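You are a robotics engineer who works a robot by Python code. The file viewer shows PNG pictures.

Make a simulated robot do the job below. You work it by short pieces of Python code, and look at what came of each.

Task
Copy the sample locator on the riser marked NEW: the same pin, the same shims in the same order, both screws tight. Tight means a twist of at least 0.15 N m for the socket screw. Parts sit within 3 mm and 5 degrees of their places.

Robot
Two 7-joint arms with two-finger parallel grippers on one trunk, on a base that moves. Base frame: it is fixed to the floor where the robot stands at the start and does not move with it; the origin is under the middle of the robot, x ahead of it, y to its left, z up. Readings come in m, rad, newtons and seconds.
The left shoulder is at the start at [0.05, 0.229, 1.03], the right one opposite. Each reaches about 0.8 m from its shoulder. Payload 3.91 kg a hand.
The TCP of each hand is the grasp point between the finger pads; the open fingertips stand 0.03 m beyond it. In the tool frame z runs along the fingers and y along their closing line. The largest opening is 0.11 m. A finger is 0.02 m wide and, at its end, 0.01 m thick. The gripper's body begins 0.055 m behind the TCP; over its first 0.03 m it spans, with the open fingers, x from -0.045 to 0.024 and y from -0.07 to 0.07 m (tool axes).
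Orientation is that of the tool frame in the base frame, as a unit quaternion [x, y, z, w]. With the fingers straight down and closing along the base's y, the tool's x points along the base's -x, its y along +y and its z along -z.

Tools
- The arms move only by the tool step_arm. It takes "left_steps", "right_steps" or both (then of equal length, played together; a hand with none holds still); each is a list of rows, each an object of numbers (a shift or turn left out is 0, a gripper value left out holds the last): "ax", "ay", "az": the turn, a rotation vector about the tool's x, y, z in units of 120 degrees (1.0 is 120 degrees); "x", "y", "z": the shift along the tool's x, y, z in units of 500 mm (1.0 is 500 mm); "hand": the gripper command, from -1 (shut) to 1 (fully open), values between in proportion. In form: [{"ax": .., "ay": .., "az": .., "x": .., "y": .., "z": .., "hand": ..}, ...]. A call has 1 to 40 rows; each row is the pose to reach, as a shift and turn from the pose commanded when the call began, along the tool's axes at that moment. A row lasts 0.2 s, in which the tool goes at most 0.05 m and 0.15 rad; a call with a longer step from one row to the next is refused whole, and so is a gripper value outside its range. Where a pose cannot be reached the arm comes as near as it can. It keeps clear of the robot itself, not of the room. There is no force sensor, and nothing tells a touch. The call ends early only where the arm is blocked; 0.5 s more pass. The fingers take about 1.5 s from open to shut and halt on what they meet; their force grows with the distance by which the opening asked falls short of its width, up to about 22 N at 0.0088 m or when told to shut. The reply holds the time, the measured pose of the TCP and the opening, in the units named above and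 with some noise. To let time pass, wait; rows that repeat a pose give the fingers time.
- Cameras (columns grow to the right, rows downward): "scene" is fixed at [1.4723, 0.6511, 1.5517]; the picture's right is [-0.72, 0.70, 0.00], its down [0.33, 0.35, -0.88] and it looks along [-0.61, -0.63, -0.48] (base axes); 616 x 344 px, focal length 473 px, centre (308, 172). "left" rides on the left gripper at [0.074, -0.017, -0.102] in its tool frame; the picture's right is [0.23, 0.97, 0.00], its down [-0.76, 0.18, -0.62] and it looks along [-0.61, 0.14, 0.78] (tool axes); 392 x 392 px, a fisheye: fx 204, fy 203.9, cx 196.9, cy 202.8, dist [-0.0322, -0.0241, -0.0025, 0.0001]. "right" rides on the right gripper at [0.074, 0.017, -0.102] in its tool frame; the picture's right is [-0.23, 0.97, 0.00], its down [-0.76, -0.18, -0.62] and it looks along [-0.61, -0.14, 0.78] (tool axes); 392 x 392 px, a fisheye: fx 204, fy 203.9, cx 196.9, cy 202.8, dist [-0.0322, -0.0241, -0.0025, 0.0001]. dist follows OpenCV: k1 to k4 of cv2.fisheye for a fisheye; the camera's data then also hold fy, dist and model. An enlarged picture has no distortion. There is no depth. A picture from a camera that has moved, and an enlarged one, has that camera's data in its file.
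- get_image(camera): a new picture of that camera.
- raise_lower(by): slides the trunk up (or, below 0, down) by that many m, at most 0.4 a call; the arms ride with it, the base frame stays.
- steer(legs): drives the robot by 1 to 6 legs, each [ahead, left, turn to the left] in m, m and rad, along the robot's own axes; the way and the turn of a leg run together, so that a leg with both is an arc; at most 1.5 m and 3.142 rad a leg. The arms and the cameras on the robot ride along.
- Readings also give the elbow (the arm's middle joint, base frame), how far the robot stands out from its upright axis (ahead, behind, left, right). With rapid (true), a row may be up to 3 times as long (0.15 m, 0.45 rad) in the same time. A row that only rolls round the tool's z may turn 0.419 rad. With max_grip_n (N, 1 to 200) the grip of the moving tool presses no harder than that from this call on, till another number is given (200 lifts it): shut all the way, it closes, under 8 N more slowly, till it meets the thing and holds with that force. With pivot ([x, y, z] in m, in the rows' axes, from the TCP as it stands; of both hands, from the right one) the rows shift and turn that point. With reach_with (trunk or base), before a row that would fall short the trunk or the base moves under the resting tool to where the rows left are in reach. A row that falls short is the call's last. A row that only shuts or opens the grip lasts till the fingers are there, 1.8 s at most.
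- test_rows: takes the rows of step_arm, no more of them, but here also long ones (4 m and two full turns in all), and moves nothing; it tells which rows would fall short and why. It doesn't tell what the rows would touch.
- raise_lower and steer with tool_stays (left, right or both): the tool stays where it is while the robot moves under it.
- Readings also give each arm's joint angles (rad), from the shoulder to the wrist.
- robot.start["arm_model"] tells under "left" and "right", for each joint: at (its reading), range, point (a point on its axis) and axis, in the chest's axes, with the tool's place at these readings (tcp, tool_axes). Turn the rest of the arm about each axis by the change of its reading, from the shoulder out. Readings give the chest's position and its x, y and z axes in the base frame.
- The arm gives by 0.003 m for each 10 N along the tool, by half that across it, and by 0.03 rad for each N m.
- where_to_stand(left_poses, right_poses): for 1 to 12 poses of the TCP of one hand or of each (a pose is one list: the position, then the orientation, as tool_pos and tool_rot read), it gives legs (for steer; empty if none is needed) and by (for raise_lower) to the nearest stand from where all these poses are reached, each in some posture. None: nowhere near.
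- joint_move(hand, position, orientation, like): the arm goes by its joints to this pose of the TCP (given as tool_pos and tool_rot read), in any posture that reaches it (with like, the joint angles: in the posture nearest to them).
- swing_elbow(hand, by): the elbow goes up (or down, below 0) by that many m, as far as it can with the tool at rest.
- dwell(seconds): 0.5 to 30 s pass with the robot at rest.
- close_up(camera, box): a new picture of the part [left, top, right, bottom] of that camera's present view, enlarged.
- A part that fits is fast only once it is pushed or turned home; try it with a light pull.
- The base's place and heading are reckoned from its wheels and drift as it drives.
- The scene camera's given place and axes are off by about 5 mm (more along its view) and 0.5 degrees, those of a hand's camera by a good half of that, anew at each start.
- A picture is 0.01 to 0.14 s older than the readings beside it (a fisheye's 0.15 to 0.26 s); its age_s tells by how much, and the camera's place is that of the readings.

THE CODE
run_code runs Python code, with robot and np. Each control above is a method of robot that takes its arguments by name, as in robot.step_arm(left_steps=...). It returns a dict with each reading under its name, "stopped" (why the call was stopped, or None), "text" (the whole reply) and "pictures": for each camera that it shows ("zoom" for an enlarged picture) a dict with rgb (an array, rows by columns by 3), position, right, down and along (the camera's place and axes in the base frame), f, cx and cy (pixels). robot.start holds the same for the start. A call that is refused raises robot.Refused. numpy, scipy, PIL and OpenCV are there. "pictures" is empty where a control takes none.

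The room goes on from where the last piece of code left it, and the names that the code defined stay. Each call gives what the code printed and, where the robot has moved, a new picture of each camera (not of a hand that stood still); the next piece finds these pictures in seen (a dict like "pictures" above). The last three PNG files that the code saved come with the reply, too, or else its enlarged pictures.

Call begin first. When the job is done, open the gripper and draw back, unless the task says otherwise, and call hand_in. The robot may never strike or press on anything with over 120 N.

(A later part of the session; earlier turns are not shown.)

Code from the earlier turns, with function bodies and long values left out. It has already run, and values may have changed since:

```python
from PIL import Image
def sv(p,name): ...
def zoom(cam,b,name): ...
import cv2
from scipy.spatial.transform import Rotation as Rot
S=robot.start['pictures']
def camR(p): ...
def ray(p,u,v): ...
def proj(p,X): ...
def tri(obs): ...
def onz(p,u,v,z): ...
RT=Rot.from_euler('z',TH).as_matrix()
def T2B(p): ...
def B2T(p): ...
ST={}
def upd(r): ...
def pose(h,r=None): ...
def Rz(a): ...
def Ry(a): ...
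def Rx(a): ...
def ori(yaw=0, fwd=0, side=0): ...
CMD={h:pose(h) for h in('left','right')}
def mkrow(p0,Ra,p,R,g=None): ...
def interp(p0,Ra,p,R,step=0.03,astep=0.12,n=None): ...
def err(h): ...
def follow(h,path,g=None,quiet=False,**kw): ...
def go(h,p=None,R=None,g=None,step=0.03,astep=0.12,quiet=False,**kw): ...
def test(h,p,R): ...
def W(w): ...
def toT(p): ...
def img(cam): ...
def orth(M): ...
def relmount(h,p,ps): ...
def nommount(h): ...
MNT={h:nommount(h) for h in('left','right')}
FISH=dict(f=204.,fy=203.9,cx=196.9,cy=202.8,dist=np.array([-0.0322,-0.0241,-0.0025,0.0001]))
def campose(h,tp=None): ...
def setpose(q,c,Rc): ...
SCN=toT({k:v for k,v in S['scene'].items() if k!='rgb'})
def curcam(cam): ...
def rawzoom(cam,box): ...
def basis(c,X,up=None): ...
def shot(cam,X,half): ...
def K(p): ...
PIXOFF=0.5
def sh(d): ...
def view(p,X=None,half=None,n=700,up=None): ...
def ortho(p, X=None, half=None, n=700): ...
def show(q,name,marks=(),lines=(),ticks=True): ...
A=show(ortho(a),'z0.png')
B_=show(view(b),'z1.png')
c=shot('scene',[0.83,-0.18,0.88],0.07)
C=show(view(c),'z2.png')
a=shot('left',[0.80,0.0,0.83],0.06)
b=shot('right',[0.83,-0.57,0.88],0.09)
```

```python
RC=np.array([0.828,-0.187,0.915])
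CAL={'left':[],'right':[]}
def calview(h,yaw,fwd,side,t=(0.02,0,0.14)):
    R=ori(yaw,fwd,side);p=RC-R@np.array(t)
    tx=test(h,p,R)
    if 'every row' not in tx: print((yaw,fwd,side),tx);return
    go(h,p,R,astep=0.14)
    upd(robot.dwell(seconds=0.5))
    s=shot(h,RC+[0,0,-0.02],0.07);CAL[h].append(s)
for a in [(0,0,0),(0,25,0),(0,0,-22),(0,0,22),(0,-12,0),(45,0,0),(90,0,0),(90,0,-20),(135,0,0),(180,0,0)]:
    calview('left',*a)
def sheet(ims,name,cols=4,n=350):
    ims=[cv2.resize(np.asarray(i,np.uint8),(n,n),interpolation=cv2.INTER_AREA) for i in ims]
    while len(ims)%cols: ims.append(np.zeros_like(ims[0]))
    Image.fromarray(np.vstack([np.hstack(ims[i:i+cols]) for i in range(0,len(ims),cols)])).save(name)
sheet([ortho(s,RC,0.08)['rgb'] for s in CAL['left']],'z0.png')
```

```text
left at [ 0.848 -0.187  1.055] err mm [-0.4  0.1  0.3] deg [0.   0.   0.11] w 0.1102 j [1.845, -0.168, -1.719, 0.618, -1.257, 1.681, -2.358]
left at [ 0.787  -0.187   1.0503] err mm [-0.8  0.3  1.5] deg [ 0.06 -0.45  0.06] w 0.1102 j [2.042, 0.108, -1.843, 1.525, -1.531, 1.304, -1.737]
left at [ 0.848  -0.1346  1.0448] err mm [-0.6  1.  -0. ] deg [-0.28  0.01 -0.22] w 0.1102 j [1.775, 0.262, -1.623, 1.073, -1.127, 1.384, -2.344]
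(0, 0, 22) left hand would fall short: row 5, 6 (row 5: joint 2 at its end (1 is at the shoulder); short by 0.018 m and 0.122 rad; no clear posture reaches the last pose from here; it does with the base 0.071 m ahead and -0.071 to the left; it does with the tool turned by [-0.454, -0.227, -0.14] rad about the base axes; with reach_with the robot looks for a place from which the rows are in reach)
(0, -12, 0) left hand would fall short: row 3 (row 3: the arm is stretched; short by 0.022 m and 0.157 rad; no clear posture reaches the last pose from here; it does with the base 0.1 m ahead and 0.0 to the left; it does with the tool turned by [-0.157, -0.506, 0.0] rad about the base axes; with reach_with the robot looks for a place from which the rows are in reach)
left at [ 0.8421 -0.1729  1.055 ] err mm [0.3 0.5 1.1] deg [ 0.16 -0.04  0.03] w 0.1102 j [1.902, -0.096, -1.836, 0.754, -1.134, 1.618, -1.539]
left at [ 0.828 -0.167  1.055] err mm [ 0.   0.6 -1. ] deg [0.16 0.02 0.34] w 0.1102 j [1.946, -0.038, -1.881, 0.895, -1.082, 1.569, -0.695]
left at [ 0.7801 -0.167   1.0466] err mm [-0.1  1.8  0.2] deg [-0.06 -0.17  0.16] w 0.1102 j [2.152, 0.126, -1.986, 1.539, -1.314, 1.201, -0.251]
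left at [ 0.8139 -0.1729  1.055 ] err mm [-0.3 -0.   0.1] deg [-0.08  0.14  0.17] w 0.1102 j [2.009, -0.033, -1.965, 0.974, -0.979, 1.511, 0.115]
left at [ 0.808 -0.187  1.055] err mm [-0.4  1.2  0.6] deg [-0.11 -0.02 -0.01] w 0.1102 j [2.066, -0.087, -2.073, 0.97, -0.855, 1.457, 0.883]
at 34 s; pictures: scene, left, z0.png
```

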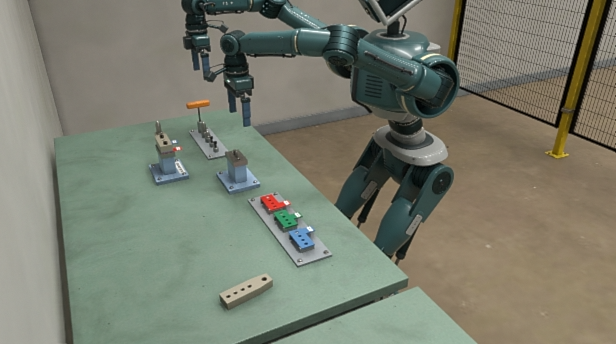

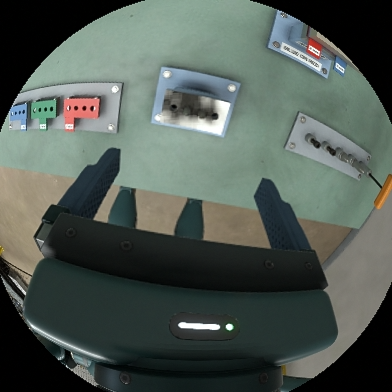

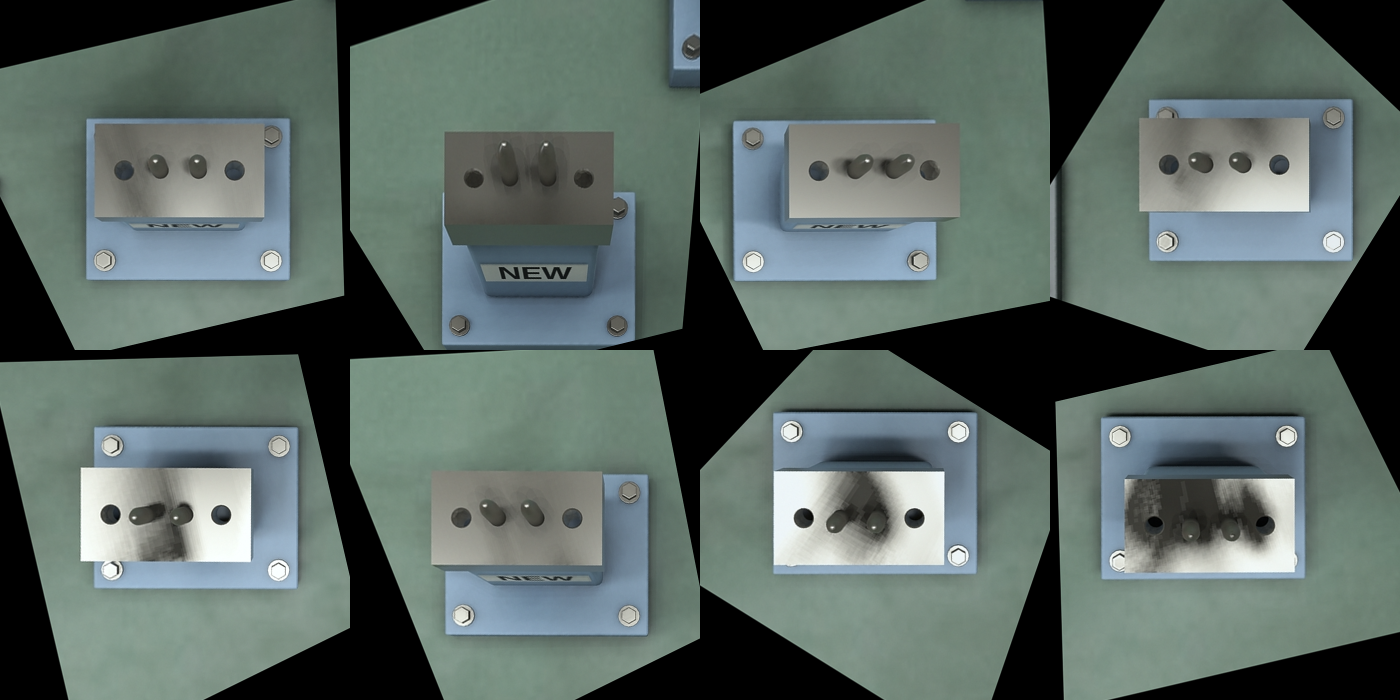

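```python
go('left',[0.78,-0.05,1.10],ori(90),astep=0.14)
go('left',[0.74,0.08,1.12],ori(0),astep=0.14)
a=shot('scene',[0.55,-0.15,0.6],0.45);sv(a,'z0.png')
sv(img('left'),'z1.png')
```

```text
left at [ 0.78 -0.05  1.1 ] err mm [0.9 0.7 1.4] deg [ 0.21 -0.3  -0.07] w 0.1102 j [2.129, 0.382, -1.892, 1.388, -1.054, 1.58, -0.648]
left at [0.74 0.08 1.12] err mm [0.2 0.7 1.4] deg [-0.23 -0.03 -0.01] w 0.1102 j [2.093, 0.796, -1.716, 1.634, -1.19, 1.775, -2.29]
at 40 s; pictures: scene, left, z0.png, z1.png
```

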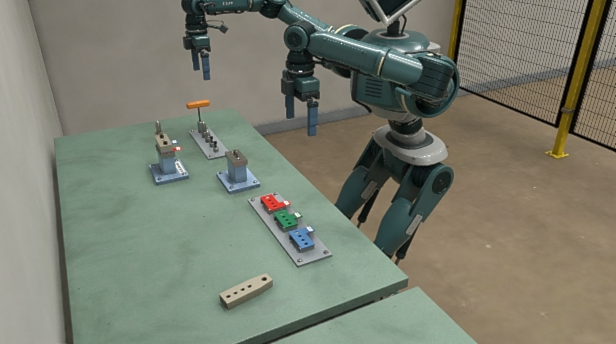

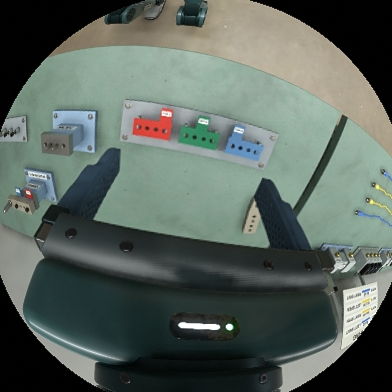

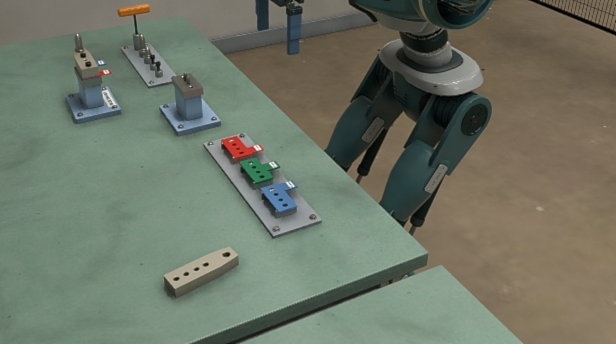

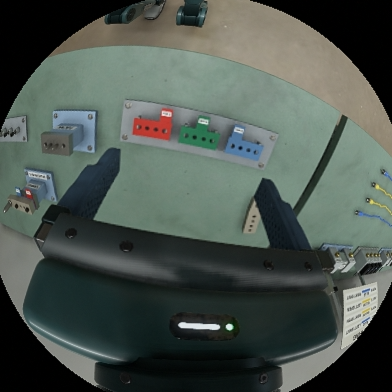

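```python
def resync():
    upd(robot.dwell(seconds=1.0))
    for h in('left','right'): CMD[h]=pose(h)
go('right',[0.76,-0.42,1.12],ori(0))
r=upd(robot.steer(legs=[[0.07,-0.02,0]]));print(r['text'])
resync()
CAL0=CAL['left'];CAL={'left':[],'right':[]}
for a in [(0,0,0),(0,25,0),(0,0,22),(0,-15,0),(0,0,-12),(-45,0,0),(-90,0,0),(-90,0,20),(-90,25,0),(-135,0,0),(-180,0,0),(-180,-20,0)]:
    calview('right',*a)
sheet([ortho(s,RC,0.08)['rgb'] for s in CAL['right']],'z0.png')
```

```text
right at [ 0.76 -0.42  1.12] err mm [-0.1 -1.  -1.1] deg [ 0.03 -0.23  0.22] w 0.11 j [-0.733, 2.402, 0.909, 1.534, -0.991, 1.573, -2.548]
clock: 42.1
left_tool_pos: [0.7912, -0.1774, 1.1204]
left_tool_rot: [0.146, 0.989, 0.002, 0.002]
left_grip_width: 0.1102
left_joint angles: [2.096, 0.792, -1.716, 1.634, -1.192, 1.778, -2.29]
left_elbow: [0.6535, 0.0848, 1.242]
right_tool_pos: [0.6648, -0.6634, 1.1196]
right_tool_rot: [0.147, 0.989, -0.001, 0.0]
right_grip_width: 0.11
right_joint angles: [-0.735, 2.403, 0.909, 1.531, -0.99, 1.574, -2.552]
right_elbow: [0.3733, -0.7361, 1.2932]
trunk travel left (down, up): [-0.347, 0.156]
robot x, y, heading: [0.2823, -0.2629, -0.295]
stands out: [0.526, 0.295, 0.502, 0.5]
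chest position: [0.286, -0.2629, 1.1264]
chest axes: [[0.9567, -0.291, -0.0003], [0.291, 0.9567, 0.0002], [0.0003, -0.0003, 1.0]]
(0, 0, 0) right hand would fall short: row 3, 4, 5, 6 (row 3: joint 1, 2 at its end (1 is at the shoulder); short by 0.006 m and 0.0 rad; another posture of the arm reaches the last pose; with reach_with the robot looks for a place from which the rows are in reach)
(0, 25, 0) right hand would fall short: row 5, 6 (row 5: joint 1, 2 at its end (1 is at the shoulder); short by 0.035 m and 0.052 rad; another posture of the arm reaches the last pose; with reach_with the robot looks for a place from which the rows are in reach)
(0, 0, 22) right hand would fall short: row 5 (row 5: joint 1, 2 at its end (1 is at the shoulder); short by 0.013 m and 0.017 rad; another posture of the arm reaches the last pose; with reach_with the robot looks for a place from which the rows are in reach)
(0, -15, 0) right hand would fall short: row 3, 4, 5, 6 (row 3: joint 1, 2 at its end (1 is at the shoulder); short by 0.036 m and 0.035 rad; another posture of the arm reaches the last pose; with reach_with the robot looks for a place from which the rows are in reach)
(0, 0, -12) right hand would fall short: row 3, 4, 5, 6 (row 3: joint 1, 2 at its end (1 is at the shoulder); short by 0.036 m and 0.035 rad; another posture of the arm reaches the last pose; with reach_with the robot looks for a place from which the rows are in reach)
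(-45, 0, 0) right hand would fall short: row 4, 5, 6 (row 4: joint 1, 2 at its end (1 is at the shoulder); short by 0.038 m and 0.122 rad; another posture of the arm reaches the last pose; with reach_with the robot looks for a place from which the rows are in reach)
(-90, 0, 0) right hand would fall short: row 7, 8, 9, 10, 11 (row 7: joint 1, 2 at its end (1 is at the shoulder); short by 0.019 m and 0.105 rad; another posture of the arm reaches the last pose; with reach_with the robot looks for a place from which the rows are in reach)
(-90, 0, 20) right hand would fall short: row 9, 10, 11 (row 9: joint 1, 2 at its end (1 is at the shoulder); short by 0.004 m and 0.017 rad; another posture of the arm reaches the last pose; with reach_with the robot looks for a place from which the rows are in reach)
(-90, 25, 0) right hand would fall short: row 5, 6, 7, 8, 9, 10, 11 (row 5: joint 1, 2 at its end (1 is at the shoulder); short by 0.025 m and 0.122 rad; another posture of the arm reaches the last pose; with reach_with the robot looks for a place from which the rows are in reach)
(-135, 0, 0) right hand would fall short: row 10, 11, 12, 13, 14, 15, 16 (row 10: joint 1, 2 at its end (1 is at the shoulder); short by 0.014 m and 0.122 rad; another posture of the arm reaches the last pose; with reach_with the robot looks for a place from which the rows are in reach)
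(-180, 0, 0) right hand would fall short: row 6, 7, 8, 9, 10, 11, 12, 13, 14, 15, 16, 17, 18, 19, 20, 21 (row 6: joint 1, 7 at its end (1 is at the shoulder); short by 0.011 m and 0.14 rad; another posture of the arm reaches the last pose; with reach_with the robot looks for a place from which the rows are in reach)
(-180, -20, 0) right hand would fall short: row 7, 8, 9, 10, 11, 12, 13, 14, 15, 16, 17, 18, 19, 20, 21 (row 7: joint 1, 7 at its end (1 is at the shoulder); short by 0.012 m and 0.157 rad; another posture of the arm reaches the last pose; with reach_with the robot looks for a place from which the rows are in reach)
Traceback (most recent call last):
  File "code16", line 11, in <module>
    sheet([ortho(s,RC,0.08)['rgb'] for s in CAL['right']],'z0.png')
    ~~~~~^^^^^^^^^^^^^^^^^^^^^^^^^^^^^^^^^^^^^^^^^^^^^^^^^^^^^^^^^^
  File "code14", line 16, in sheet
    Image.fromarray(np.vstack([np.hstack(ims[i:i+cols]) for i in range(0,len(ims),cols)])).save(name)
                    ~~~~~~~~~^^^^^^^^^^^^^^^^^^^^^^^^^^^^^^^^^^^^^^^^^^^^^^^^^^^^^^^^^^^^
ValueError: need at least one array to concatenate
at 43 s; pictures: scene, right, left
```

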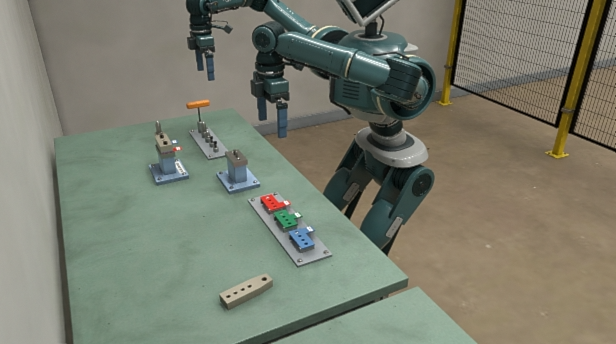

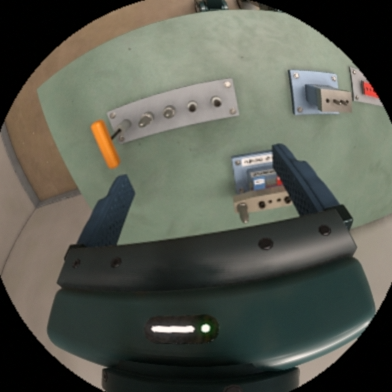

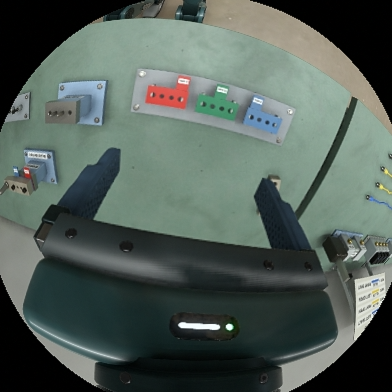

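```python
def jmove(h,p,R,like=None):
    kw=dict(hand=h,position=[float(x) for x in T2B(p)],orientation=[float(x) for x in Rot.from_matrix(RT@R).as_quat()])
    if like is not None: kw['like']=[float(x) for x in like]
    r=upd(robot.joint_move(**kw)); CMD[h]=(np.array(p,float),R); print(err(h),ST[h+'_joint angles'],ST['clock']); return r
go('right',[0.76,-0.55,1.2],ori(0))
try:
    r=jmove('right',[0.76,-0.55,1.2],ori(0),like=[2.1,0.9,-1.72,1.6,-1.19,1.78,-2.3]);print(r['text'])
except robot.Refused as e: print('refused',e)
```

```text
right at [ 0.76 -0.55  1.2 ] err mm [-1.6 -0.9  0. ] deg [ 0.02 -0.11  0.11] w 0.11 j [-0.447, 2.157, 0.857, 1.518, -1.037, 1.883, -2.737]
refused it found no way there; nothing moved
at 45 s; pictures: scene, right
```

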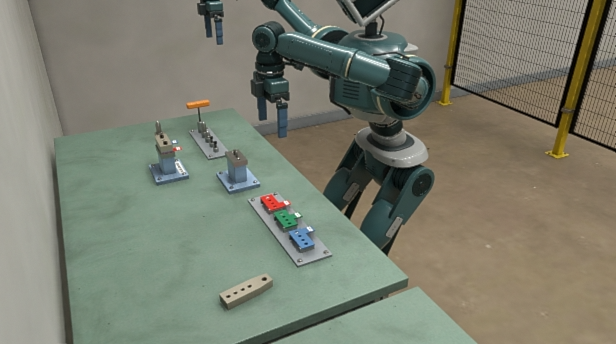

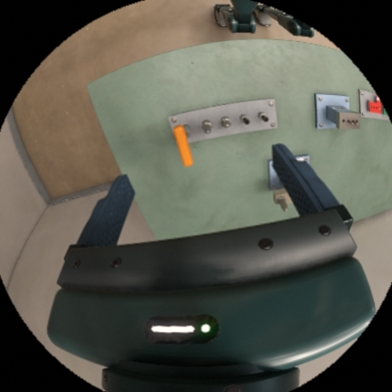

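```python
AM=robot.start['arm_model']
from scipy.optimize import least_squares
def fk(h,q,allp=False):
    m=AM[h];R=np.eye(3);t=np.zeros(3);pts=[]
    for i in range(7):
        p=np.array(m['point'][i]);a=np.array(m['axis'][i]);a=a/np.linalg.norm(a)
        pts.append(R@p+t)
        Ri=Rot.from_rotvec(a*(q[i]-m['at'][i])).as_matrix()
        t=t+R@(p-Ri@p);R=R@Ri
    P=R@np.array(m['tcp'])+t;Rt=R@orth(np.array(m['tool_axes']).T)
    return (P,Rt,pts) if allp else (P,Rt)
def chest():
    return B2T(ST['chest position']),RT.T@np.array(ST['chest axes'])
c,Rc=chest();print(c,Rc)
for h in('left','right'):
    P,Rt=fk(h,ST[h+'_joint angles']);print(c+Rc@P,pose(h)[0]);
def ik(h,p,R,q0,w=0.01):
    c,Rc=chest();pl=Rc.T@(np.array(p)-c);Rl=Rc.T@R;rg=np.array(AM[h]['range']);q0=np.clip(q0,rg[:,0]+1e-3,rg[:,1]-1e-3)
    def f(q):
        P,Rt=fk(h,q);return np.r_[(P-pl)*10,Rot.from_matrix(Rt@Rl.T).as_rotvec()*2,w*(q-q0)]
    s=least_squares(f,q0,bounds=(rg[:,0],rg[:,1]));return s.x,np.linalg.norm(s.fun[:6])
for p in [(0.76,-0.55,1.2),(0.68,-0.7,1.1),(0.62,-0.8,1.1),(0.68,-0.75,1.05)]:
    print(p,ik('right',p,ori(0),np.array(ST['right_joint angles'])),ik('right',p,ori(0),np.array([2.1,0.9,-1.72,1.6,-1.19,1.78,-2.3])))
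```

```text
[ 0.3507 -0.1675  1.1264] [[ 0.8298 -0.5582 -0.0002]
 [ 0.5582  0.8298 -0.0002]
 [ 0.0002  0.      1.    ]]
[0.6038 0.2781 1.1193] [0.8087 0.0621 1.1204]
[ 0.9033 -0.258   1.1998] [ 0.7584 -0.5509  1.2   ]
(0.76, -0.55, 1.2) (array([ 0.9152,  2.4861, -0.6396,  1.7622, -0.9488,  1.8911, -2.9255]), np.float64(0.00012263558716345952)) (array([ 1.0179,  2.376 , -0.5912,  1.7622, -1.0289,  2.0071, -2.8434]), np.float64(0.00015371631412133753))
(0.68, -0.7, 1.1) (array([ 1.4933,  2.5429, -1.0513,  1.829 , -1.4272,  2.0071, -3.002 ]), np.float64(0.5662428378706277)) (array([ 1.4934,  2.5429, -1.0513,  1.829 , -1.4272,  2.0071, -3.002 ]), np.float64(0.5662428216743338))
(0.62, -0.8, 1.1) (array([ 1.492 ,  2.5656, -1.0927,  1.6351, -1.5919,  2.0071, -3.002 ]), np.float64(1.2470585656624356)) (array([ 1.492 ,  2.5656, -1.0927,  1.6351, -1.5918,  2.0071, -3.002 ]), np.float64(1.2470585673739794))
(0.68, -0.75, 1.05) (array([-1.1519,  0.5923,  1.9145,  1.8787, -1.8338,  2.0071, -3.002 ]), np.float64(1.062406833132959)) (array([ 1.5049,  2.555 , -1.2321,  1.7848, -1.5709,  1.8673, -3.002 ]), np.float64(0.8279610259114841))
at 45 s; pictures: none, as the robot has not moved
```

```python
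def chest():
    return B2T(ST['chest position']),RT.T@np.array(ST['chest axes']).T
c,Rc=chest()
for h in('left','right'):
    P,Rt=fk(h,ST[h+'_joint angles']);print(c+Rc@P,pose(h)[0]);
for p in [(0.76,-0.55,1.2),(0.68,-0.7,1.1),(0.62,-0.8,1.1),(0.68,-0.75,1.05),(0.72,-0.62,1.08)]:
    print(p,ik('right',p,ori(0),np.array(ST['right_joint angles'])),ik('right',p,ori(0),np.array([2.1,0.9,-1.72,1.6,-1.19,1.78,-2.3])))
print(ik('right',(0.848,-0.187,1.055),ori(0),np.array([2.1,0.9,-1.72,1.6,-1.19,1.78,-2.3])))
```

```text
[0.8089 0.0618 1.1191] [0.8087 0.0621 1.1204]
[ 0.7595 -0.5503  1.1996] [ 0.7584 -0.5509  1.2   ]
(0.76, -0.55, 1.2) (array([-0.4494,  2.1617,  0.8567,  1.5135, -1.0358,  1.8848, -2.737 ]), np.float64(5.955759869208109e-07)) (array([ 2.4765,  1.0502, -1.9554,  1.5138, -1.1528,  2.0071, -2.6691]), np.float64(7.434316092623453e-05))
(0.68, -0.7, 1.1) (array([ 0.43  ,  1.6581,  0.0199,  1.6702, -1.4432,  2.0071, -3.002 ]), np.float64(0.07523426832429657)) (array([ 0.4414,  1.6575,  0.0093,  1.6711, -1.4436,  2.0071, -3.002 ]), np.float64(0.07524650727737432))
(0.62, -0.8, 1.1) (array([ 1.2754,  1.7787, -0.8251,  1.6326, -1.5411,  2.0071, -3.002 ]), np.float64(0.6762319364054371)) (array([ 1.2778,  1.7787, -0.8271,  1.6329, -1.5414,  2.0071, -3.002 ]), np.float64(0.6762316389202648))
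(0.68, -0.75, 1.05) (array([-1.1519,  1.5064,  1.5391,  1.6483, -1.609 ,  1.9567, -3.002 ]), np.float64(0.35173032009017485)) (array([ 1.3801,  1.6473, -1.0364,  1.6507, -1.5733,  1.911 , -3.002 ]), np.float64(0.35017796118722494))
(0.72, -0.62, 1.08) (array([-0.4346,  1.7481,  0.7681,  1.7801, -1.3372,  1.8516, -2.7954]), np.float64(4.6434317185214606e-05)) (array([ 2.1362,  1.4406, -1.7269,  1.7803, -1.4087,  1.9501, -2.7745]), np.float64(4.228836489143989e-05))
(array([ 1.9299,  0.214 , -1.7225,  1.3135, -1.214 ,  1.5925, -2.0631]), np.float64(4.3400629365018005e-05))
at 45 s; pictures: none, as the robot has not moved
```

```python
p=(0.68,-0.60,1.12);R=ori(-30)
q,e=ik('right',p,R,np.array([2.1,1.4,-1.72,1.8,-1.3,1.9,-2.2]));print(q,e)
go('right',p,R)
try:
    r=jmove('right',p,R,like=q);print(r['text'])
except robot.Refused as e: print('refused',e)
```

```text
[ 2.8856  1.4325 -2.3685  1.8848 -1.2595  2.0071 -2.1621] 0.00035046898964454025
right at [ 0.68 -0.6   1.12] err mm [-0.6  0.3 -0.1] deg [ 0.13  0.1  -0.27] w 0.11 j [0.028, 1.775, 0.426, 1.887, -1.211, 1.925, -2.19]
(array([-0.0379,  0.339 ,  0.2   ]), array([0.1269, 0.1009, 0.0928])) [2.805, 1.44, -2.279, 1.88, -1.265, 2.018, -2.161] 52.1
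clock: 52.1
left_tool_pos: [0.7913, -0.1774, 1.1205]
left_tool_rot: [0.148, 0.989, 0.001, 0.002]
left_grip_width: 0.1102
left_joint angles: [2.093, 0.792, -1.707, 1.63, -1.194, 1.784, -2.288]
left_elbow: [0.6535, 0.0811, 1.2384]
right_tool_pos: [0.4747, -0.7724, 1.1202]
right_tool_rot: [0.398, 0.917, 0.001, -0.001]
right_grip_width: 0.11
right_joint angles: [2.805, 1.44, -2.279, 1.88, -1.265, 2.018, -2.161]
right_elbow: [0.21, -0.797, 1.1742]
trunk travel left (down, up): [-0.347, 0.156]
robot x, y, heading: [0.2826, -0.2631, -0.295]
stands out: [0.506, 0.295, 0.502, 0.596]
chest position: [0.2852, -0.2626, 1.1254]
chest axes: [[0.9567, -0.2909, 0.0], [0.2909, 0.9567, 0.0], [0.0, 0.0, 1.0]]
at 52 s; pictures: scene, right
```

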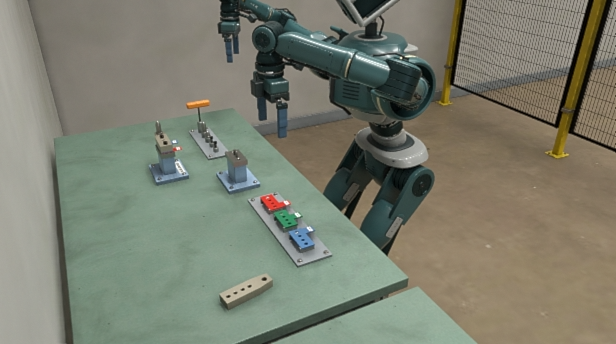

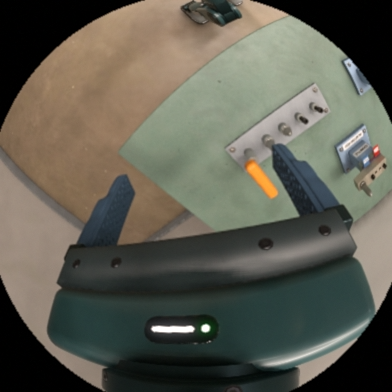

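```python
go('left',[0.80,0.20,1.10],ori(0))
go('right',[0.78,-0.40,1.10],ori(0))
for a in [(0,0,0),(0,25,0),(0,0,22),(0,-15,0),(0,0,-12),(-45,0,0),(-90,0,0),(-90,0,20),(-90,20,0),(-135,0,0),(-180,0,0),(-180,-20,0)]:
    calview('right',*a)
sheet([ortho(s,RC,0.08)['rgb'] for s in CAL['right']],'z0.png')
```

```text
left at [0.8 0.2 1.1] err mm [ 0.  -1.2 -1.8] deg [-0.1  -0.13 -0.12] w 0.1102 j [2.065, 1.093, -1.726, 1.604, -1.332, 1.843, -2.618]
right at [ 0.78 -0.4   1.1 ] err mm [-0.2  1.1 -0.2] deg [-0.32 -0.16 -0.12] w 0.11 j [2.32, 0.831, -2.025, 1.791, -1.079, 1.6, -2.286]
right at [ 0.848 -0.187  1.055] err mm [ 0.4 -0.3 -1.6] deg [-0.11 -0.02 -0.12] w 0.11 j [2.068, 0.175, -1.948, 1.312, -1.023, 1.454, -2.128]
right at [ 0.787  -0.187   1.0503] err mm [ 0.6 -0.6 -1.7] deg [ 0.3  -0.19 -0.12] w 0.11 j [2.321, 0.257, -2.042, 1.922, -1.4, 1.11, -1.583]
right at [ 0.848  -0.2394  1.0448] err mm [-0.6  0.   1. ] deg [ 0.4  -0.05  0.12] w 0.11 j [1.998, 0.546, -1.89, 1.543, -0.958, 1.194, -2.272]
right at [ 0.8836 -0.187   1.0451] err mm [0.4 0.2 0.5] deg [ 0.17  0.14 -0.07] w 0.11 j [1.902, -0.026, -1.95, 0.75, -0.888, 1.763, -2.412]
right at [ 0.848  -0.1579  1.0519] err mm [ 0.5  0.7 -0.4] deg [0.04 0.08 0.13] w 0.11 j [2.082, -0.054, -2.03, 1.121, -1.005, 1.59, -2.136]
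right at [ 0.8421 -0.2011  1.055 ] err mm [0.1 1.  0.2] deg [ 0.08 -0.14 -0.15] w 0.11 j [2.185, 0.176, -2.103, 1.375, -0.885, 1.356, -1.395]
right at [ 0.828 -0.207  1.055] err mm [ 0.5  0.2 -0.2] deg [-0.07 -0.09 -0.07] w 0.11 j [2.285, 0.159, -2.224, 1.45, -0.768, 1.269, -0.646]
right at [ 0.7801 -0.207   1.0466] err mm [-0.7  1.   0.5] deg [ 0.23 -0.22 -0.04] w 0.11 j [2.513, 0.192, -2.267, 1.932, -1.108, 0.904, -0.202]
right at [ 0.828  -0.1579  1.0534] err mm [ 0.2  0.9 -1.1] deg [-0.02  0.04 -0.09] w 0.11 j [2.183, -0.162, -2.178, 1.138, -0.883, 1.607, -0.567]
right at [ 0.8139 -0.2011  1.055 ] err mm [-0.3  0.4 -0.7] deg [ 0.14  0.22 -0.08] w 0.11 j [2.314, 0.157, -2.225, 1.504, -0.749, 1.244, 0.166]
right at [ 0.808 -0.187  1.055] err mm [-1.   0.4 -0.3] deg [ 0.02 -0.11 -0.12] w 0.11 j [2.342, 0.105, -2.251, 1.501, -0.696, 1.22, 0.955]
right at [ 0.7613 -0.187   1.0397] err mm [ 0.6 -0.3 -0. ] deg [ 0.12 -0.24 -0.01] w 0.11 j [2.569, 0.098, -2.279, 1.96, -1.047, 0.84, 1.419]
at 79 s; pictures: scene, right, left, z0.png
```

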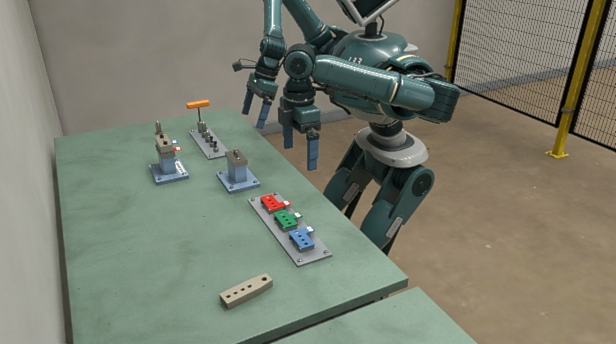

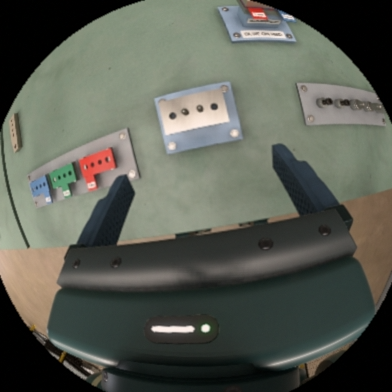

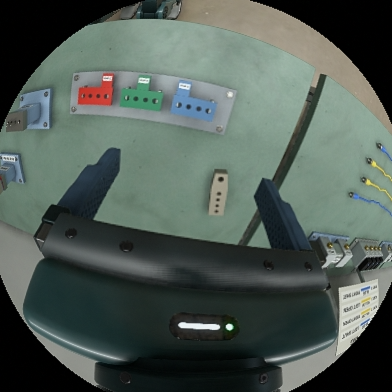

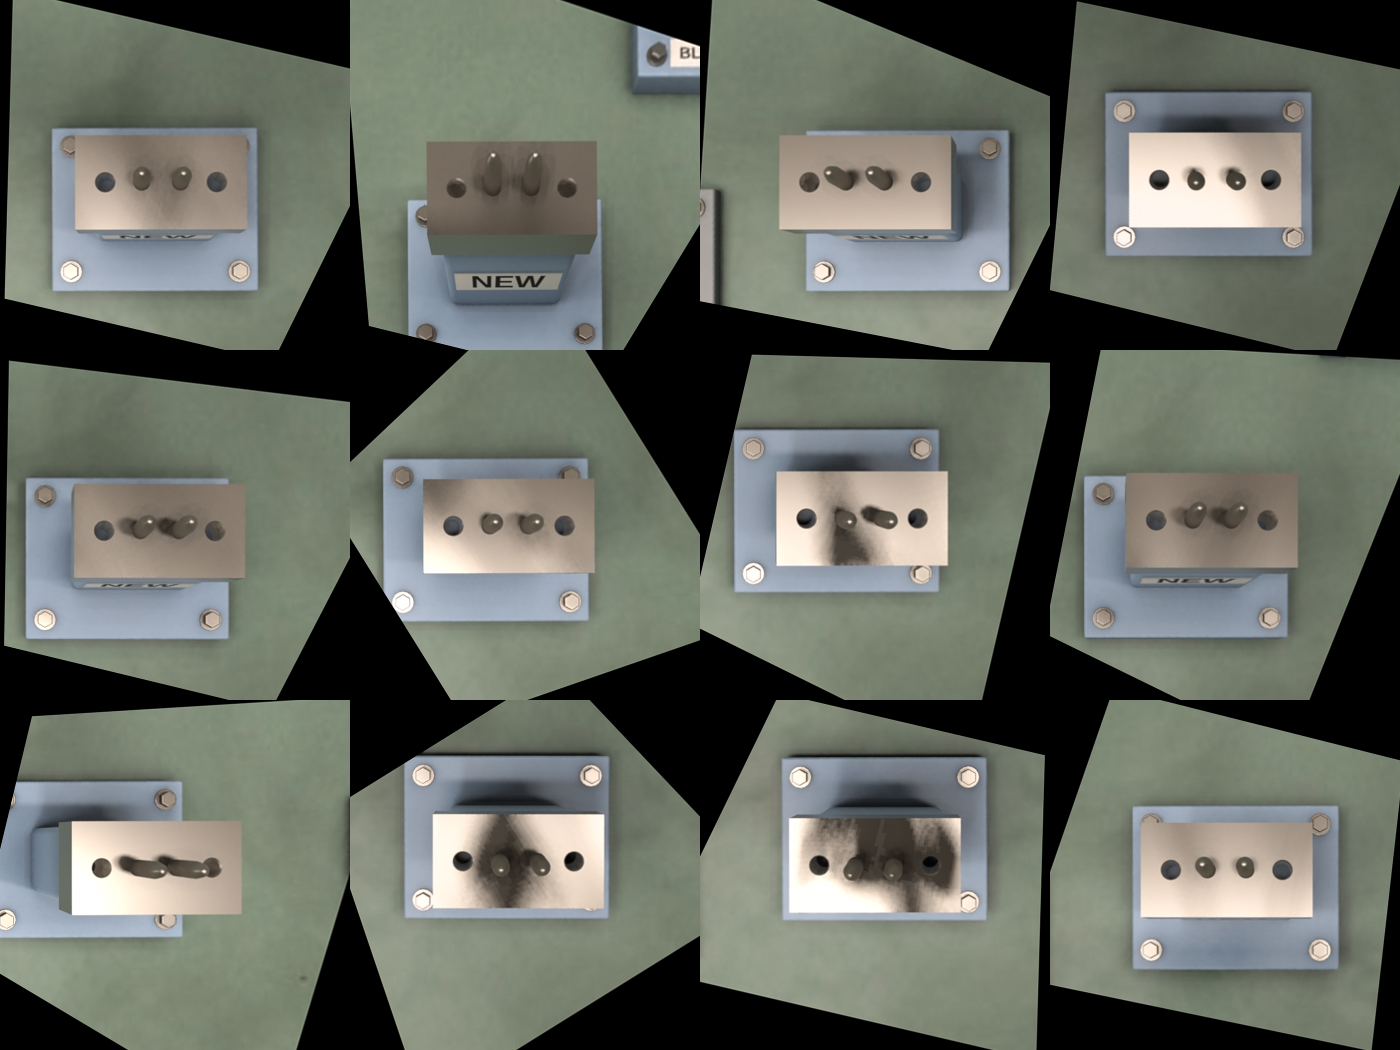

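```python
calview('right',-90,0,0,(0.0,0.0,0.085))
calview('right',0,0,0,(0.0,0.0,0.085))
calview('right',0,0,0,(-0.04,0.0,0.2))
calview('right',0,0,0,(0.04,0.12,0.16))
go('right',[0.78,-0.50,1.10],ori(0))
go('left',[0.80,-0.05,1.10],ori(0))
for a in [(0,0,0),(0,25,0),(0,0,-22),(0,-15,0),(0,0,12),(45,0,0),(90,0,0),(90,0,-20),(90,20,0),(135,0,0),(180,0,0),(180,-20,0)]:
    calview('left',*a)
calview('left',90,0,0,(0.0,0.0,0.085))
calview('left',0,0,0,(0.0,0.0,0.085))
calview('left',0,0,0,(-0.04,0.0,0.2))
calview('left',0,0,0,(0.04,-0.12,0.16))
sheet([ortho(s,RC,0.08)['rgb'] for s in CAL['left']],'z0.png',n=250)
```

```text
right at [ 0.828 -0.187  1.   ] err mm [ 0.1  1.5 -0.7] deg [ 0.23  0.12 -0.14] w 0.11 j [2.044, 0.192, -2.03, 1.466, -1.049, 1.299, -0.476]
right at [ 0.828 -0.187  1.   ] err mm [ 0.7  1.5 -0.3] deg [0.21 0.15 0.11] w 0.11 j [1.923, 0.239, -1.857, 1.463, -1.203, 1.419, -1.995]
right at [ 0.788 -0.187  1.115] err mm [ 0.5 -0.8  0.1] deg [ 0.23  0.03 -0.12] w 0.11 j [2.119, 0.265, -1.728, 1.487, -1.044, 1.611, -1.948]
right at [ 0.868 -0.307  1.075] err mm [ 0.2  0.5 -0.3] deg [ 0.19  0.26 -0.12] w 0.11 j [2.011, 0.483, -1.815, 1.384, -1.18, 1.613, -2.276]
right at [ 0.78 -0.5   1.1 ] err mm [1.  0.1 0.6] deg [ 0.34  0.05 -0.12] w 0.11 j [2.187, 1.082, -1.845, 1.731, -1.241, 1.794, -2.492]
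left at [ 0.8  -0.05  1.1 ] err mm [-1.1 -1.  -0.2] deg [ 0.03 -0.23 -0.01] w 0.1102 j [2.037, 0.543, -1.679, 1.644, -1.168, 1.677, -2.042]
left at [ 0.848 -0.187  1.055] err mm [-1.5 -0.9 -0.3] deg [ 0.02 -0.11 -0.01] w 0.1102 j [1.923, 0.091, -1.723, 1.211, -1.204, 1.588, -2.047]
left at [ 0.787  -0.187   1.0503] err mm [-2.1 -1.6  0.4] deg [-0.35 -0.17  0.08] w 0.1102 j [2.098, 0.208, -1.801, 1.831, -1.543, 1.337, -1.531]
left at [ 0.848  -0.1346  1.0448] err mm [-1.4 -0.9  1.1] deg [-0.6  -0.11  0.03] w 0.1102 j [1.817, 0.471, -1.63, 1.506, -1.152, 1.3, -2.129]
left at [ 0.8836 -0.187   1.0451] err mm [-1.7 -0.8  1.3] deg [-0.2  -0.03 -0.36] w 0.1102 j [1.808, -0.15, -1.737, 0.585, -1.093, 1.85, -2.389]
left at [ 0.848  -0.2161  1.0519] err mm [-0.8 -1.1  0.6] deg [-0.03 -0.04 -0.23] w 0.1102 j [1.939, -0.145, -1.803, 0.967, -1.213, 1.737, -2.089]
left at [ 0.8421 -0.1729  1.055 ] err mm [-0.4 -1.3  0.8] deg [0.1  0.06 0.03] w 0.1102 j [1.991, 0.129, -1.819, 1.274, -1.115, 1.525, -1.276]
left at [ 0.828 -0.167  1.055] err mm [-0.1 -1.3 -0.6] deg [ 0.   -0.    0.18] w 0.1102 j [2.094, 0.141, -1.941, 1.361, -1.0, 1.431, -0.49]
left at [ 0.7801 -0.167   1.0466] err mm [-1.2  1.  -0.6] deg [-0.26  0.03 -0.29] w 0.1102 j [2.283, 0.206, -2.004, 1.848, -1.299, 1.145, -0.07]
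left at [ 0.828  -0.2161  1.0534] err mm [-3.  -1.3  0.9] deg [-0.17  0.08  0.03] w 0.1102 j [2.068, -0.243, -2.018, 0.977, -1.019, 1.731, -0.522]
left at [ 0.8139 -0.1729  1.055 ] err mm [-2.   0.1  0.7] deg [-0.47 -0.    0.17] w 0.1102 j [2.189, 0.119, -2.04, 1.422, -0.887, 1.342, 0.29]
left at [ 0.808 -0.187  1.055] err mm [-0.8 -0.8  0.9] deg [ 0.02 -0.11 -0.01] w 0.1102 j [2.276, 0.028, -2.159, 1.407, -0.74, 1.269, 1.021]
left at [ 0.7613 -0.187   1.0397] err mm [-1.  -1.2 -0. ] deg [-0.3  -0.21 -0.33] w 0.1102 j [2.559, -0.019, -2.246, 1.866, -0.976, 0.84, 1.419]
left at [ 0.828 -0.187  1.   ] err mm [-0.6 -2.2  0.6] deg [ 0.04  0.25 -0.14] w 0.1102 j [2.028, 0.072, -2.011, 1.358, -1.018, 1.316, -0.466]
left at [ 0.828 -0.187  1.   ] err mm [-1.  -1.2  1. ] deg [-0.11 -0.02 -0.01] w 0.1102 j [1.897, 0.124, -1.82, 1.367, -1.21, 1.44, -1.967]
left at [ 0.788 -0.187  1.115] err mm [-2.3  0.6  1.4] deg [-0.23 -0.03 -0.01] w 0.1102 j [2.091, 0.152, -1.691, 1.401, -1.061, 1.621, -1.913]
left at [ 0.868 -0.067  1.075] err mm [-1.3 -0.5  0.1] deg [-0.11 -0.02 -0.01] w 0.1102 j [1.988, 0.384, -1.78, 1.34, -1.185, 1.613, -2.222]
at 127 s; pictures: scene, right, left, z0.png
```

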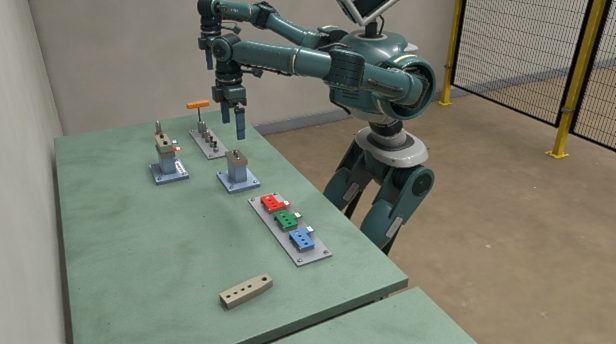

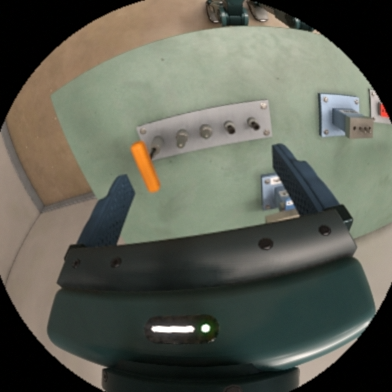

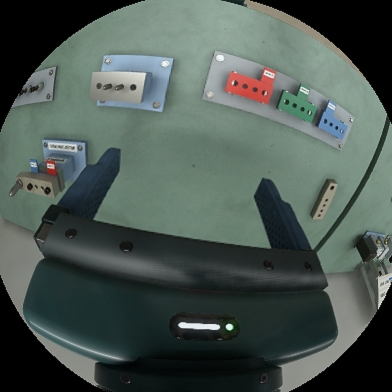

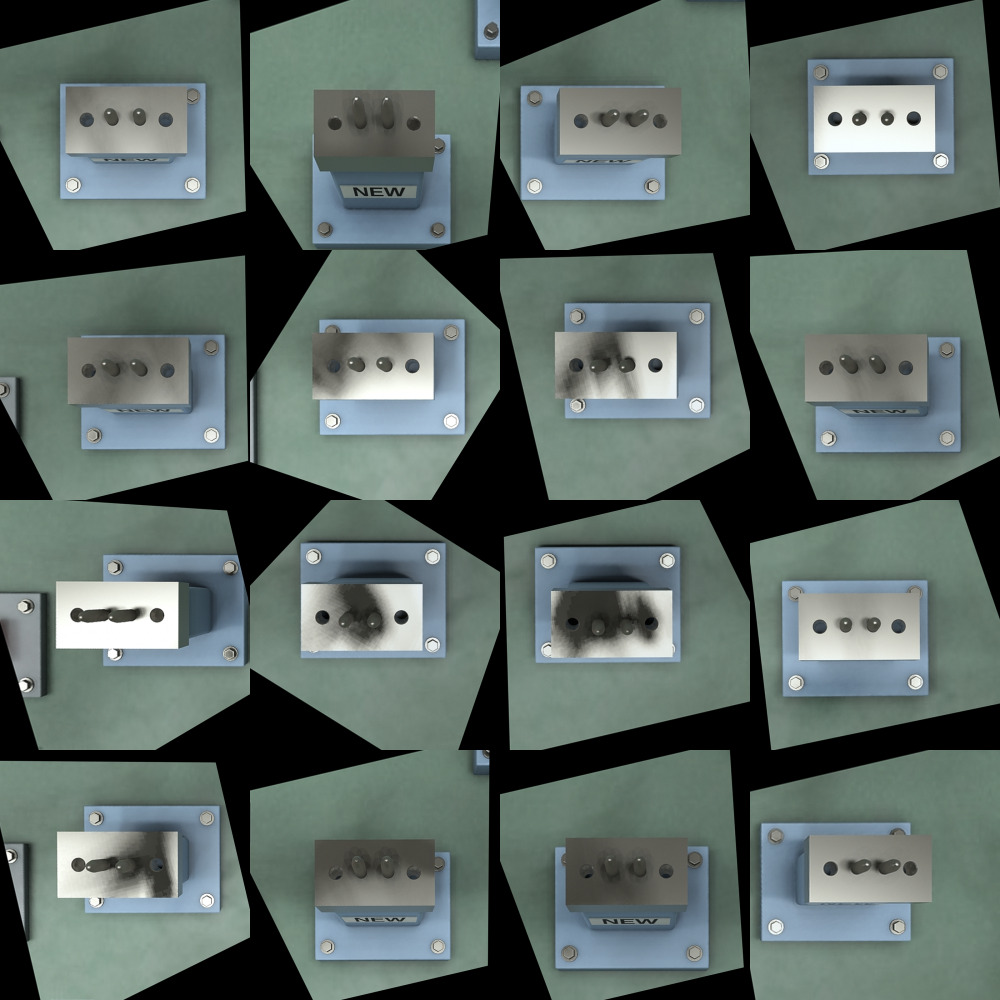

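```python
from scipy.ndimage import map_coordinates,gaussian_filter
def projN(p,X,c=None,Rc=None):
    c=p['position'] if c is None else c;Rc=camR(p) if Rc is None else Rc
    Y=(np.asarray(X)-c)@Rc
    return np.stack([p['cx']+p['f']*Y[:,0]/Y[:,2],p['cy']+p.get('fy',p['f'])*Y[:,1]/Y[:,2]],1)
def smooth(p):
    if '_g' not in p: p['_g']=gaussian_filter(np.asarray(p['rgb'],float),(0.8,0.8,0))
    return p['_g']
def findedge(p,x,nrm,rng,off=PIXOFF,sig=None):
    g=smooth(p);ts=np.arange(-rng-1,rng+1.01,0.5)
    tg=np.stack([-nrm[:,1],nrm[:,0]],1);prof=0
    for k in(-1,0,1):
        P=x[:,None,:]+nrm[:,None,:]*ts[None,:,None]+k*tg[:,None,:]-off
        prof=prof+np.stack([map_coordinates(g[:,:,c],[P[...,1],P[...,0]],order=1,mode='nearest') for c in range(3)],-1)/3
    d=np.linalg.norm(prof[:,2:]-prof[:,:-2],axis=2);t=ts[1:-1]
    w=d*np.exp(-0.5*(t/(sig or rng))**2)
    loc=(d[:,1:-1]>=d[:,:-2])&(d[:,1:-1]>=d[:,2:])
    i=np.argmax(w[:,1:-1]*loc,1)+1;j=np.arange(len(x))
    a,b,c=d[j,i-1],d[j,i],d[j,i+1];den=a-2*b+c;fr=np.where(den<-1e-9,0.5*(a-c)/np.minimum(den,-1e-9),0)
    tt=t[i]+np.clip(fr,-1,1)*0.5
    H,Wd=g.shape[:2];ok=(x[:,0]>3)&(x[:,0]<Wd-3)&(x[:,1]>3)&(x[:,1]<H-3)&(b>3)&loc[j,i-1]
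    return x+nrm*tt[:,None],ok,b
def seg(a,b,n):
    a=np.array(a,float);b=np.array(b,float);t=(np.arange(n)+0.5)/n
    return a+(b-a)*t[:,None],np.tile((b-a)/np.linalg.norm(b-a),(n,1))
def circ(c,r,n,a0=0,a1=360):
    t=np.radians(a0+(a1-a0)*(np.arange(n)+0.5)/n);z=0*t
    return np.array(c)+r*np.stack([np.cos(t),np.sin(t),z],1),np.stack([-np.sin(t),np.cos(t),z],1)
def rect(hx,hy,z,nx,ny,c=(0,0)):
    x,y=c
    return [seg((x-hx,y-hy,z),(x+hx,y-hy,z),nx),seg((x+hx,y-hy,z),(x+hx,y+hy,z),ny),seg((x+hx,y+hy,z),(x-hx,y+hy,z),nx),seg((x-hx,y+hy,z),(x-hx,y-hy,z),ny)]
def cat(L): return np.vstack([l[0] for l in L]),np.vstack([l[1] for l in L])
def risermodel(m):
    tx,ty,hy,hr,h,bx,by,wx,wy,wr,wz=m
    L=rect(tx,ty,0,12,20)+[circ((0,hy,0),hr,16),circ((0,-hy,0),hr,16)]
    L+=rect(bx,by,-h,14,18)+[circ((sx*wx,sy*wy,-h+wz),wr,12) for sx in(-1,1) for sy in(-1,1)]
    return cat(L)
def hitbox(X,c,lo,hi):
    d=c-X;d=np.where(abs(d)<1e-12,1e-12,d);t1=(np.array(lo)-X)/d;t2=(np.array(hi)-X)/d
    a=np.minimum(t1,t2).max(1);b=np.maximum(t1,t2).min(1);return (b>np.maximum(a,0))
M0=np.array([21.5,39,25.7,4.6,78,48,61,37.5,50,6.5,1.0])/1000
def coarse(p,X,T,rng=0.008):
    # shift in u,v that best lays the model edges on picture edges
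    best=(-1,None);g=smooth(p);gx=np.gradient(g,axis=1);gy=np.gradient(g,axis=0)
    x0=projN(p,X);t=projN(p,X+T*1e-4)-x0;t/=np.linalg.norm(t,axis=1)[:,None];n=np.stack([-t[:,1],t[:,0]],1)
    for du in np.arange(-rng,rng+1e-9,0.0004):
        for dv in np.arange(-rng,rng+1e-9,0.0004):
            x=np.clip(np.floor(projN(p,X+[du,dv,0])).astype(int),0,[g.shape[1]-1,g.shape[0]-1])
            v=np.linalg.norm(gx[x[:,1],x[:,0]]*n[:,:1]+gy[x[:,1],x[:,0]]*n[:,1:],axis=1)
            sc=np.sqrt(v).sum()
            if sc>best[0]: best=(sc,(du,dv))
    return np.array(best[1])
X,Tn=risermodel(M0);NT=64+32
for h in CAL:
    for s in CAL[h]:
        s['d0']=coarse(s,X[:NT]+RC,Tn[:NT],0.011)
    print(h,np.array([s['d0'] for s in CAL[h]]).T*1000)
```

```text
left [[ 3.4  1.   2.6  4.2  3.   5.8  6.2  4.6  6.6  5.   0.6 -1.   6.6  1.8  2.6  4.2]
 [-0.6  0.6  3.   0.6 -1.8  1.8  6.2  5.8  5.   8.6  8.6 10.2  4.6  1.  -1.   3. ]]
right [[-3.4 -5.8 -3.4 -2.2 -2.6 -0.2  3.   2.2  3.4  6.2  4.6  2.6  3.8 -3.4 -4.2 -1.4]
 [ 6.6  6.2  4.6  4.6  7.   7.4  5.8  6.2  8.2  3.   0.2 -0.6  7.   5.4  4.6  3.4]]
at 127 s; pictures: none, as the robot has not moved
```

```python
def se(v): return Rot.from_rotvec(v[3:6]).as_matrix(),np.array(v[:3])
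def riser_vis(X,cl,m):
    tx,ty=m[:2]
    v=~hitbox(X,cl,(-tx-.002,-ty-.002,-0.017),(tx+.002,ty+.002,-0.0002))&~hitbox(X,cl,(-.018,-.029,-m[4]),(.018,.029,-0.01))
    v[:NT]=~hitbox(X[:NT],cl,(-.005,-.014,0.001),(.005,.014,0.024))
    return v
def measure(p,Xw,Tw,vis,rng,c=None,Rc=None):
    x=projN(p,Xw,c,Rc);t=projN(p,Xw+Tw*1e-4,c,Rc)-x;t/=np.linalg.norm(t,axis=1)[:,None];n=np.stack([-t[:,1],t[:,0]],1)
    y,ok,st=findedge(p,x,n,rng);return y,n,ok&vis
# per-view object pose (in the frame of the nominal camera pose)
def fit_view(s,m,v0,rngs=(10,6,4,3,2),prior=1.0):
    X,Tn=risermodel(m);v=np.array(v0,float)
    for rng in rngs:
        R,t=se(v);cl=R.T@(s['position']-t)
        y,n,ok=measure(s,X@R.T+t,Tn@R.T,riser_vis(X,cl,m),rng)
        def f(v):
            R,t=se(v);return np.r_[((projN(s,X@R.T+t)-y)*n).sum(1)[ok],prior*v[3:]/0.02]
        v=least_squares(f,v,loss='cauchy',f_scale=max(0.5,rng/4),x_scale=[1e-3]*3+[1e-2]*3).x
    s['ed']=(y,n,ok);s['v']=v;return np.median(abs(f(v)))
for h in CAL:
    for s in CAL[h]: e=fit_view(s,M0,np.r_[RC+[*s['d0'],0],0,0,0],prior=10)
def overlay(s,m,v):
    q=ortho(s,RC,0.08,n=500);X,_=risermodel(m);R,t=se(v);im=q['rgb'].copy()
    for x in projN(q,X@R.T+t): cv2.circle(im,(int(round(x[0])),int(round(x[1]))),1,(255,0,0),-1)
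    return im
sheet([overlay(s,M0,s['v']) for s in CAL['left'][:9]],'z0.png',cols=3,n=500)
```

```text
at 127 s; pictures: z0.png
```

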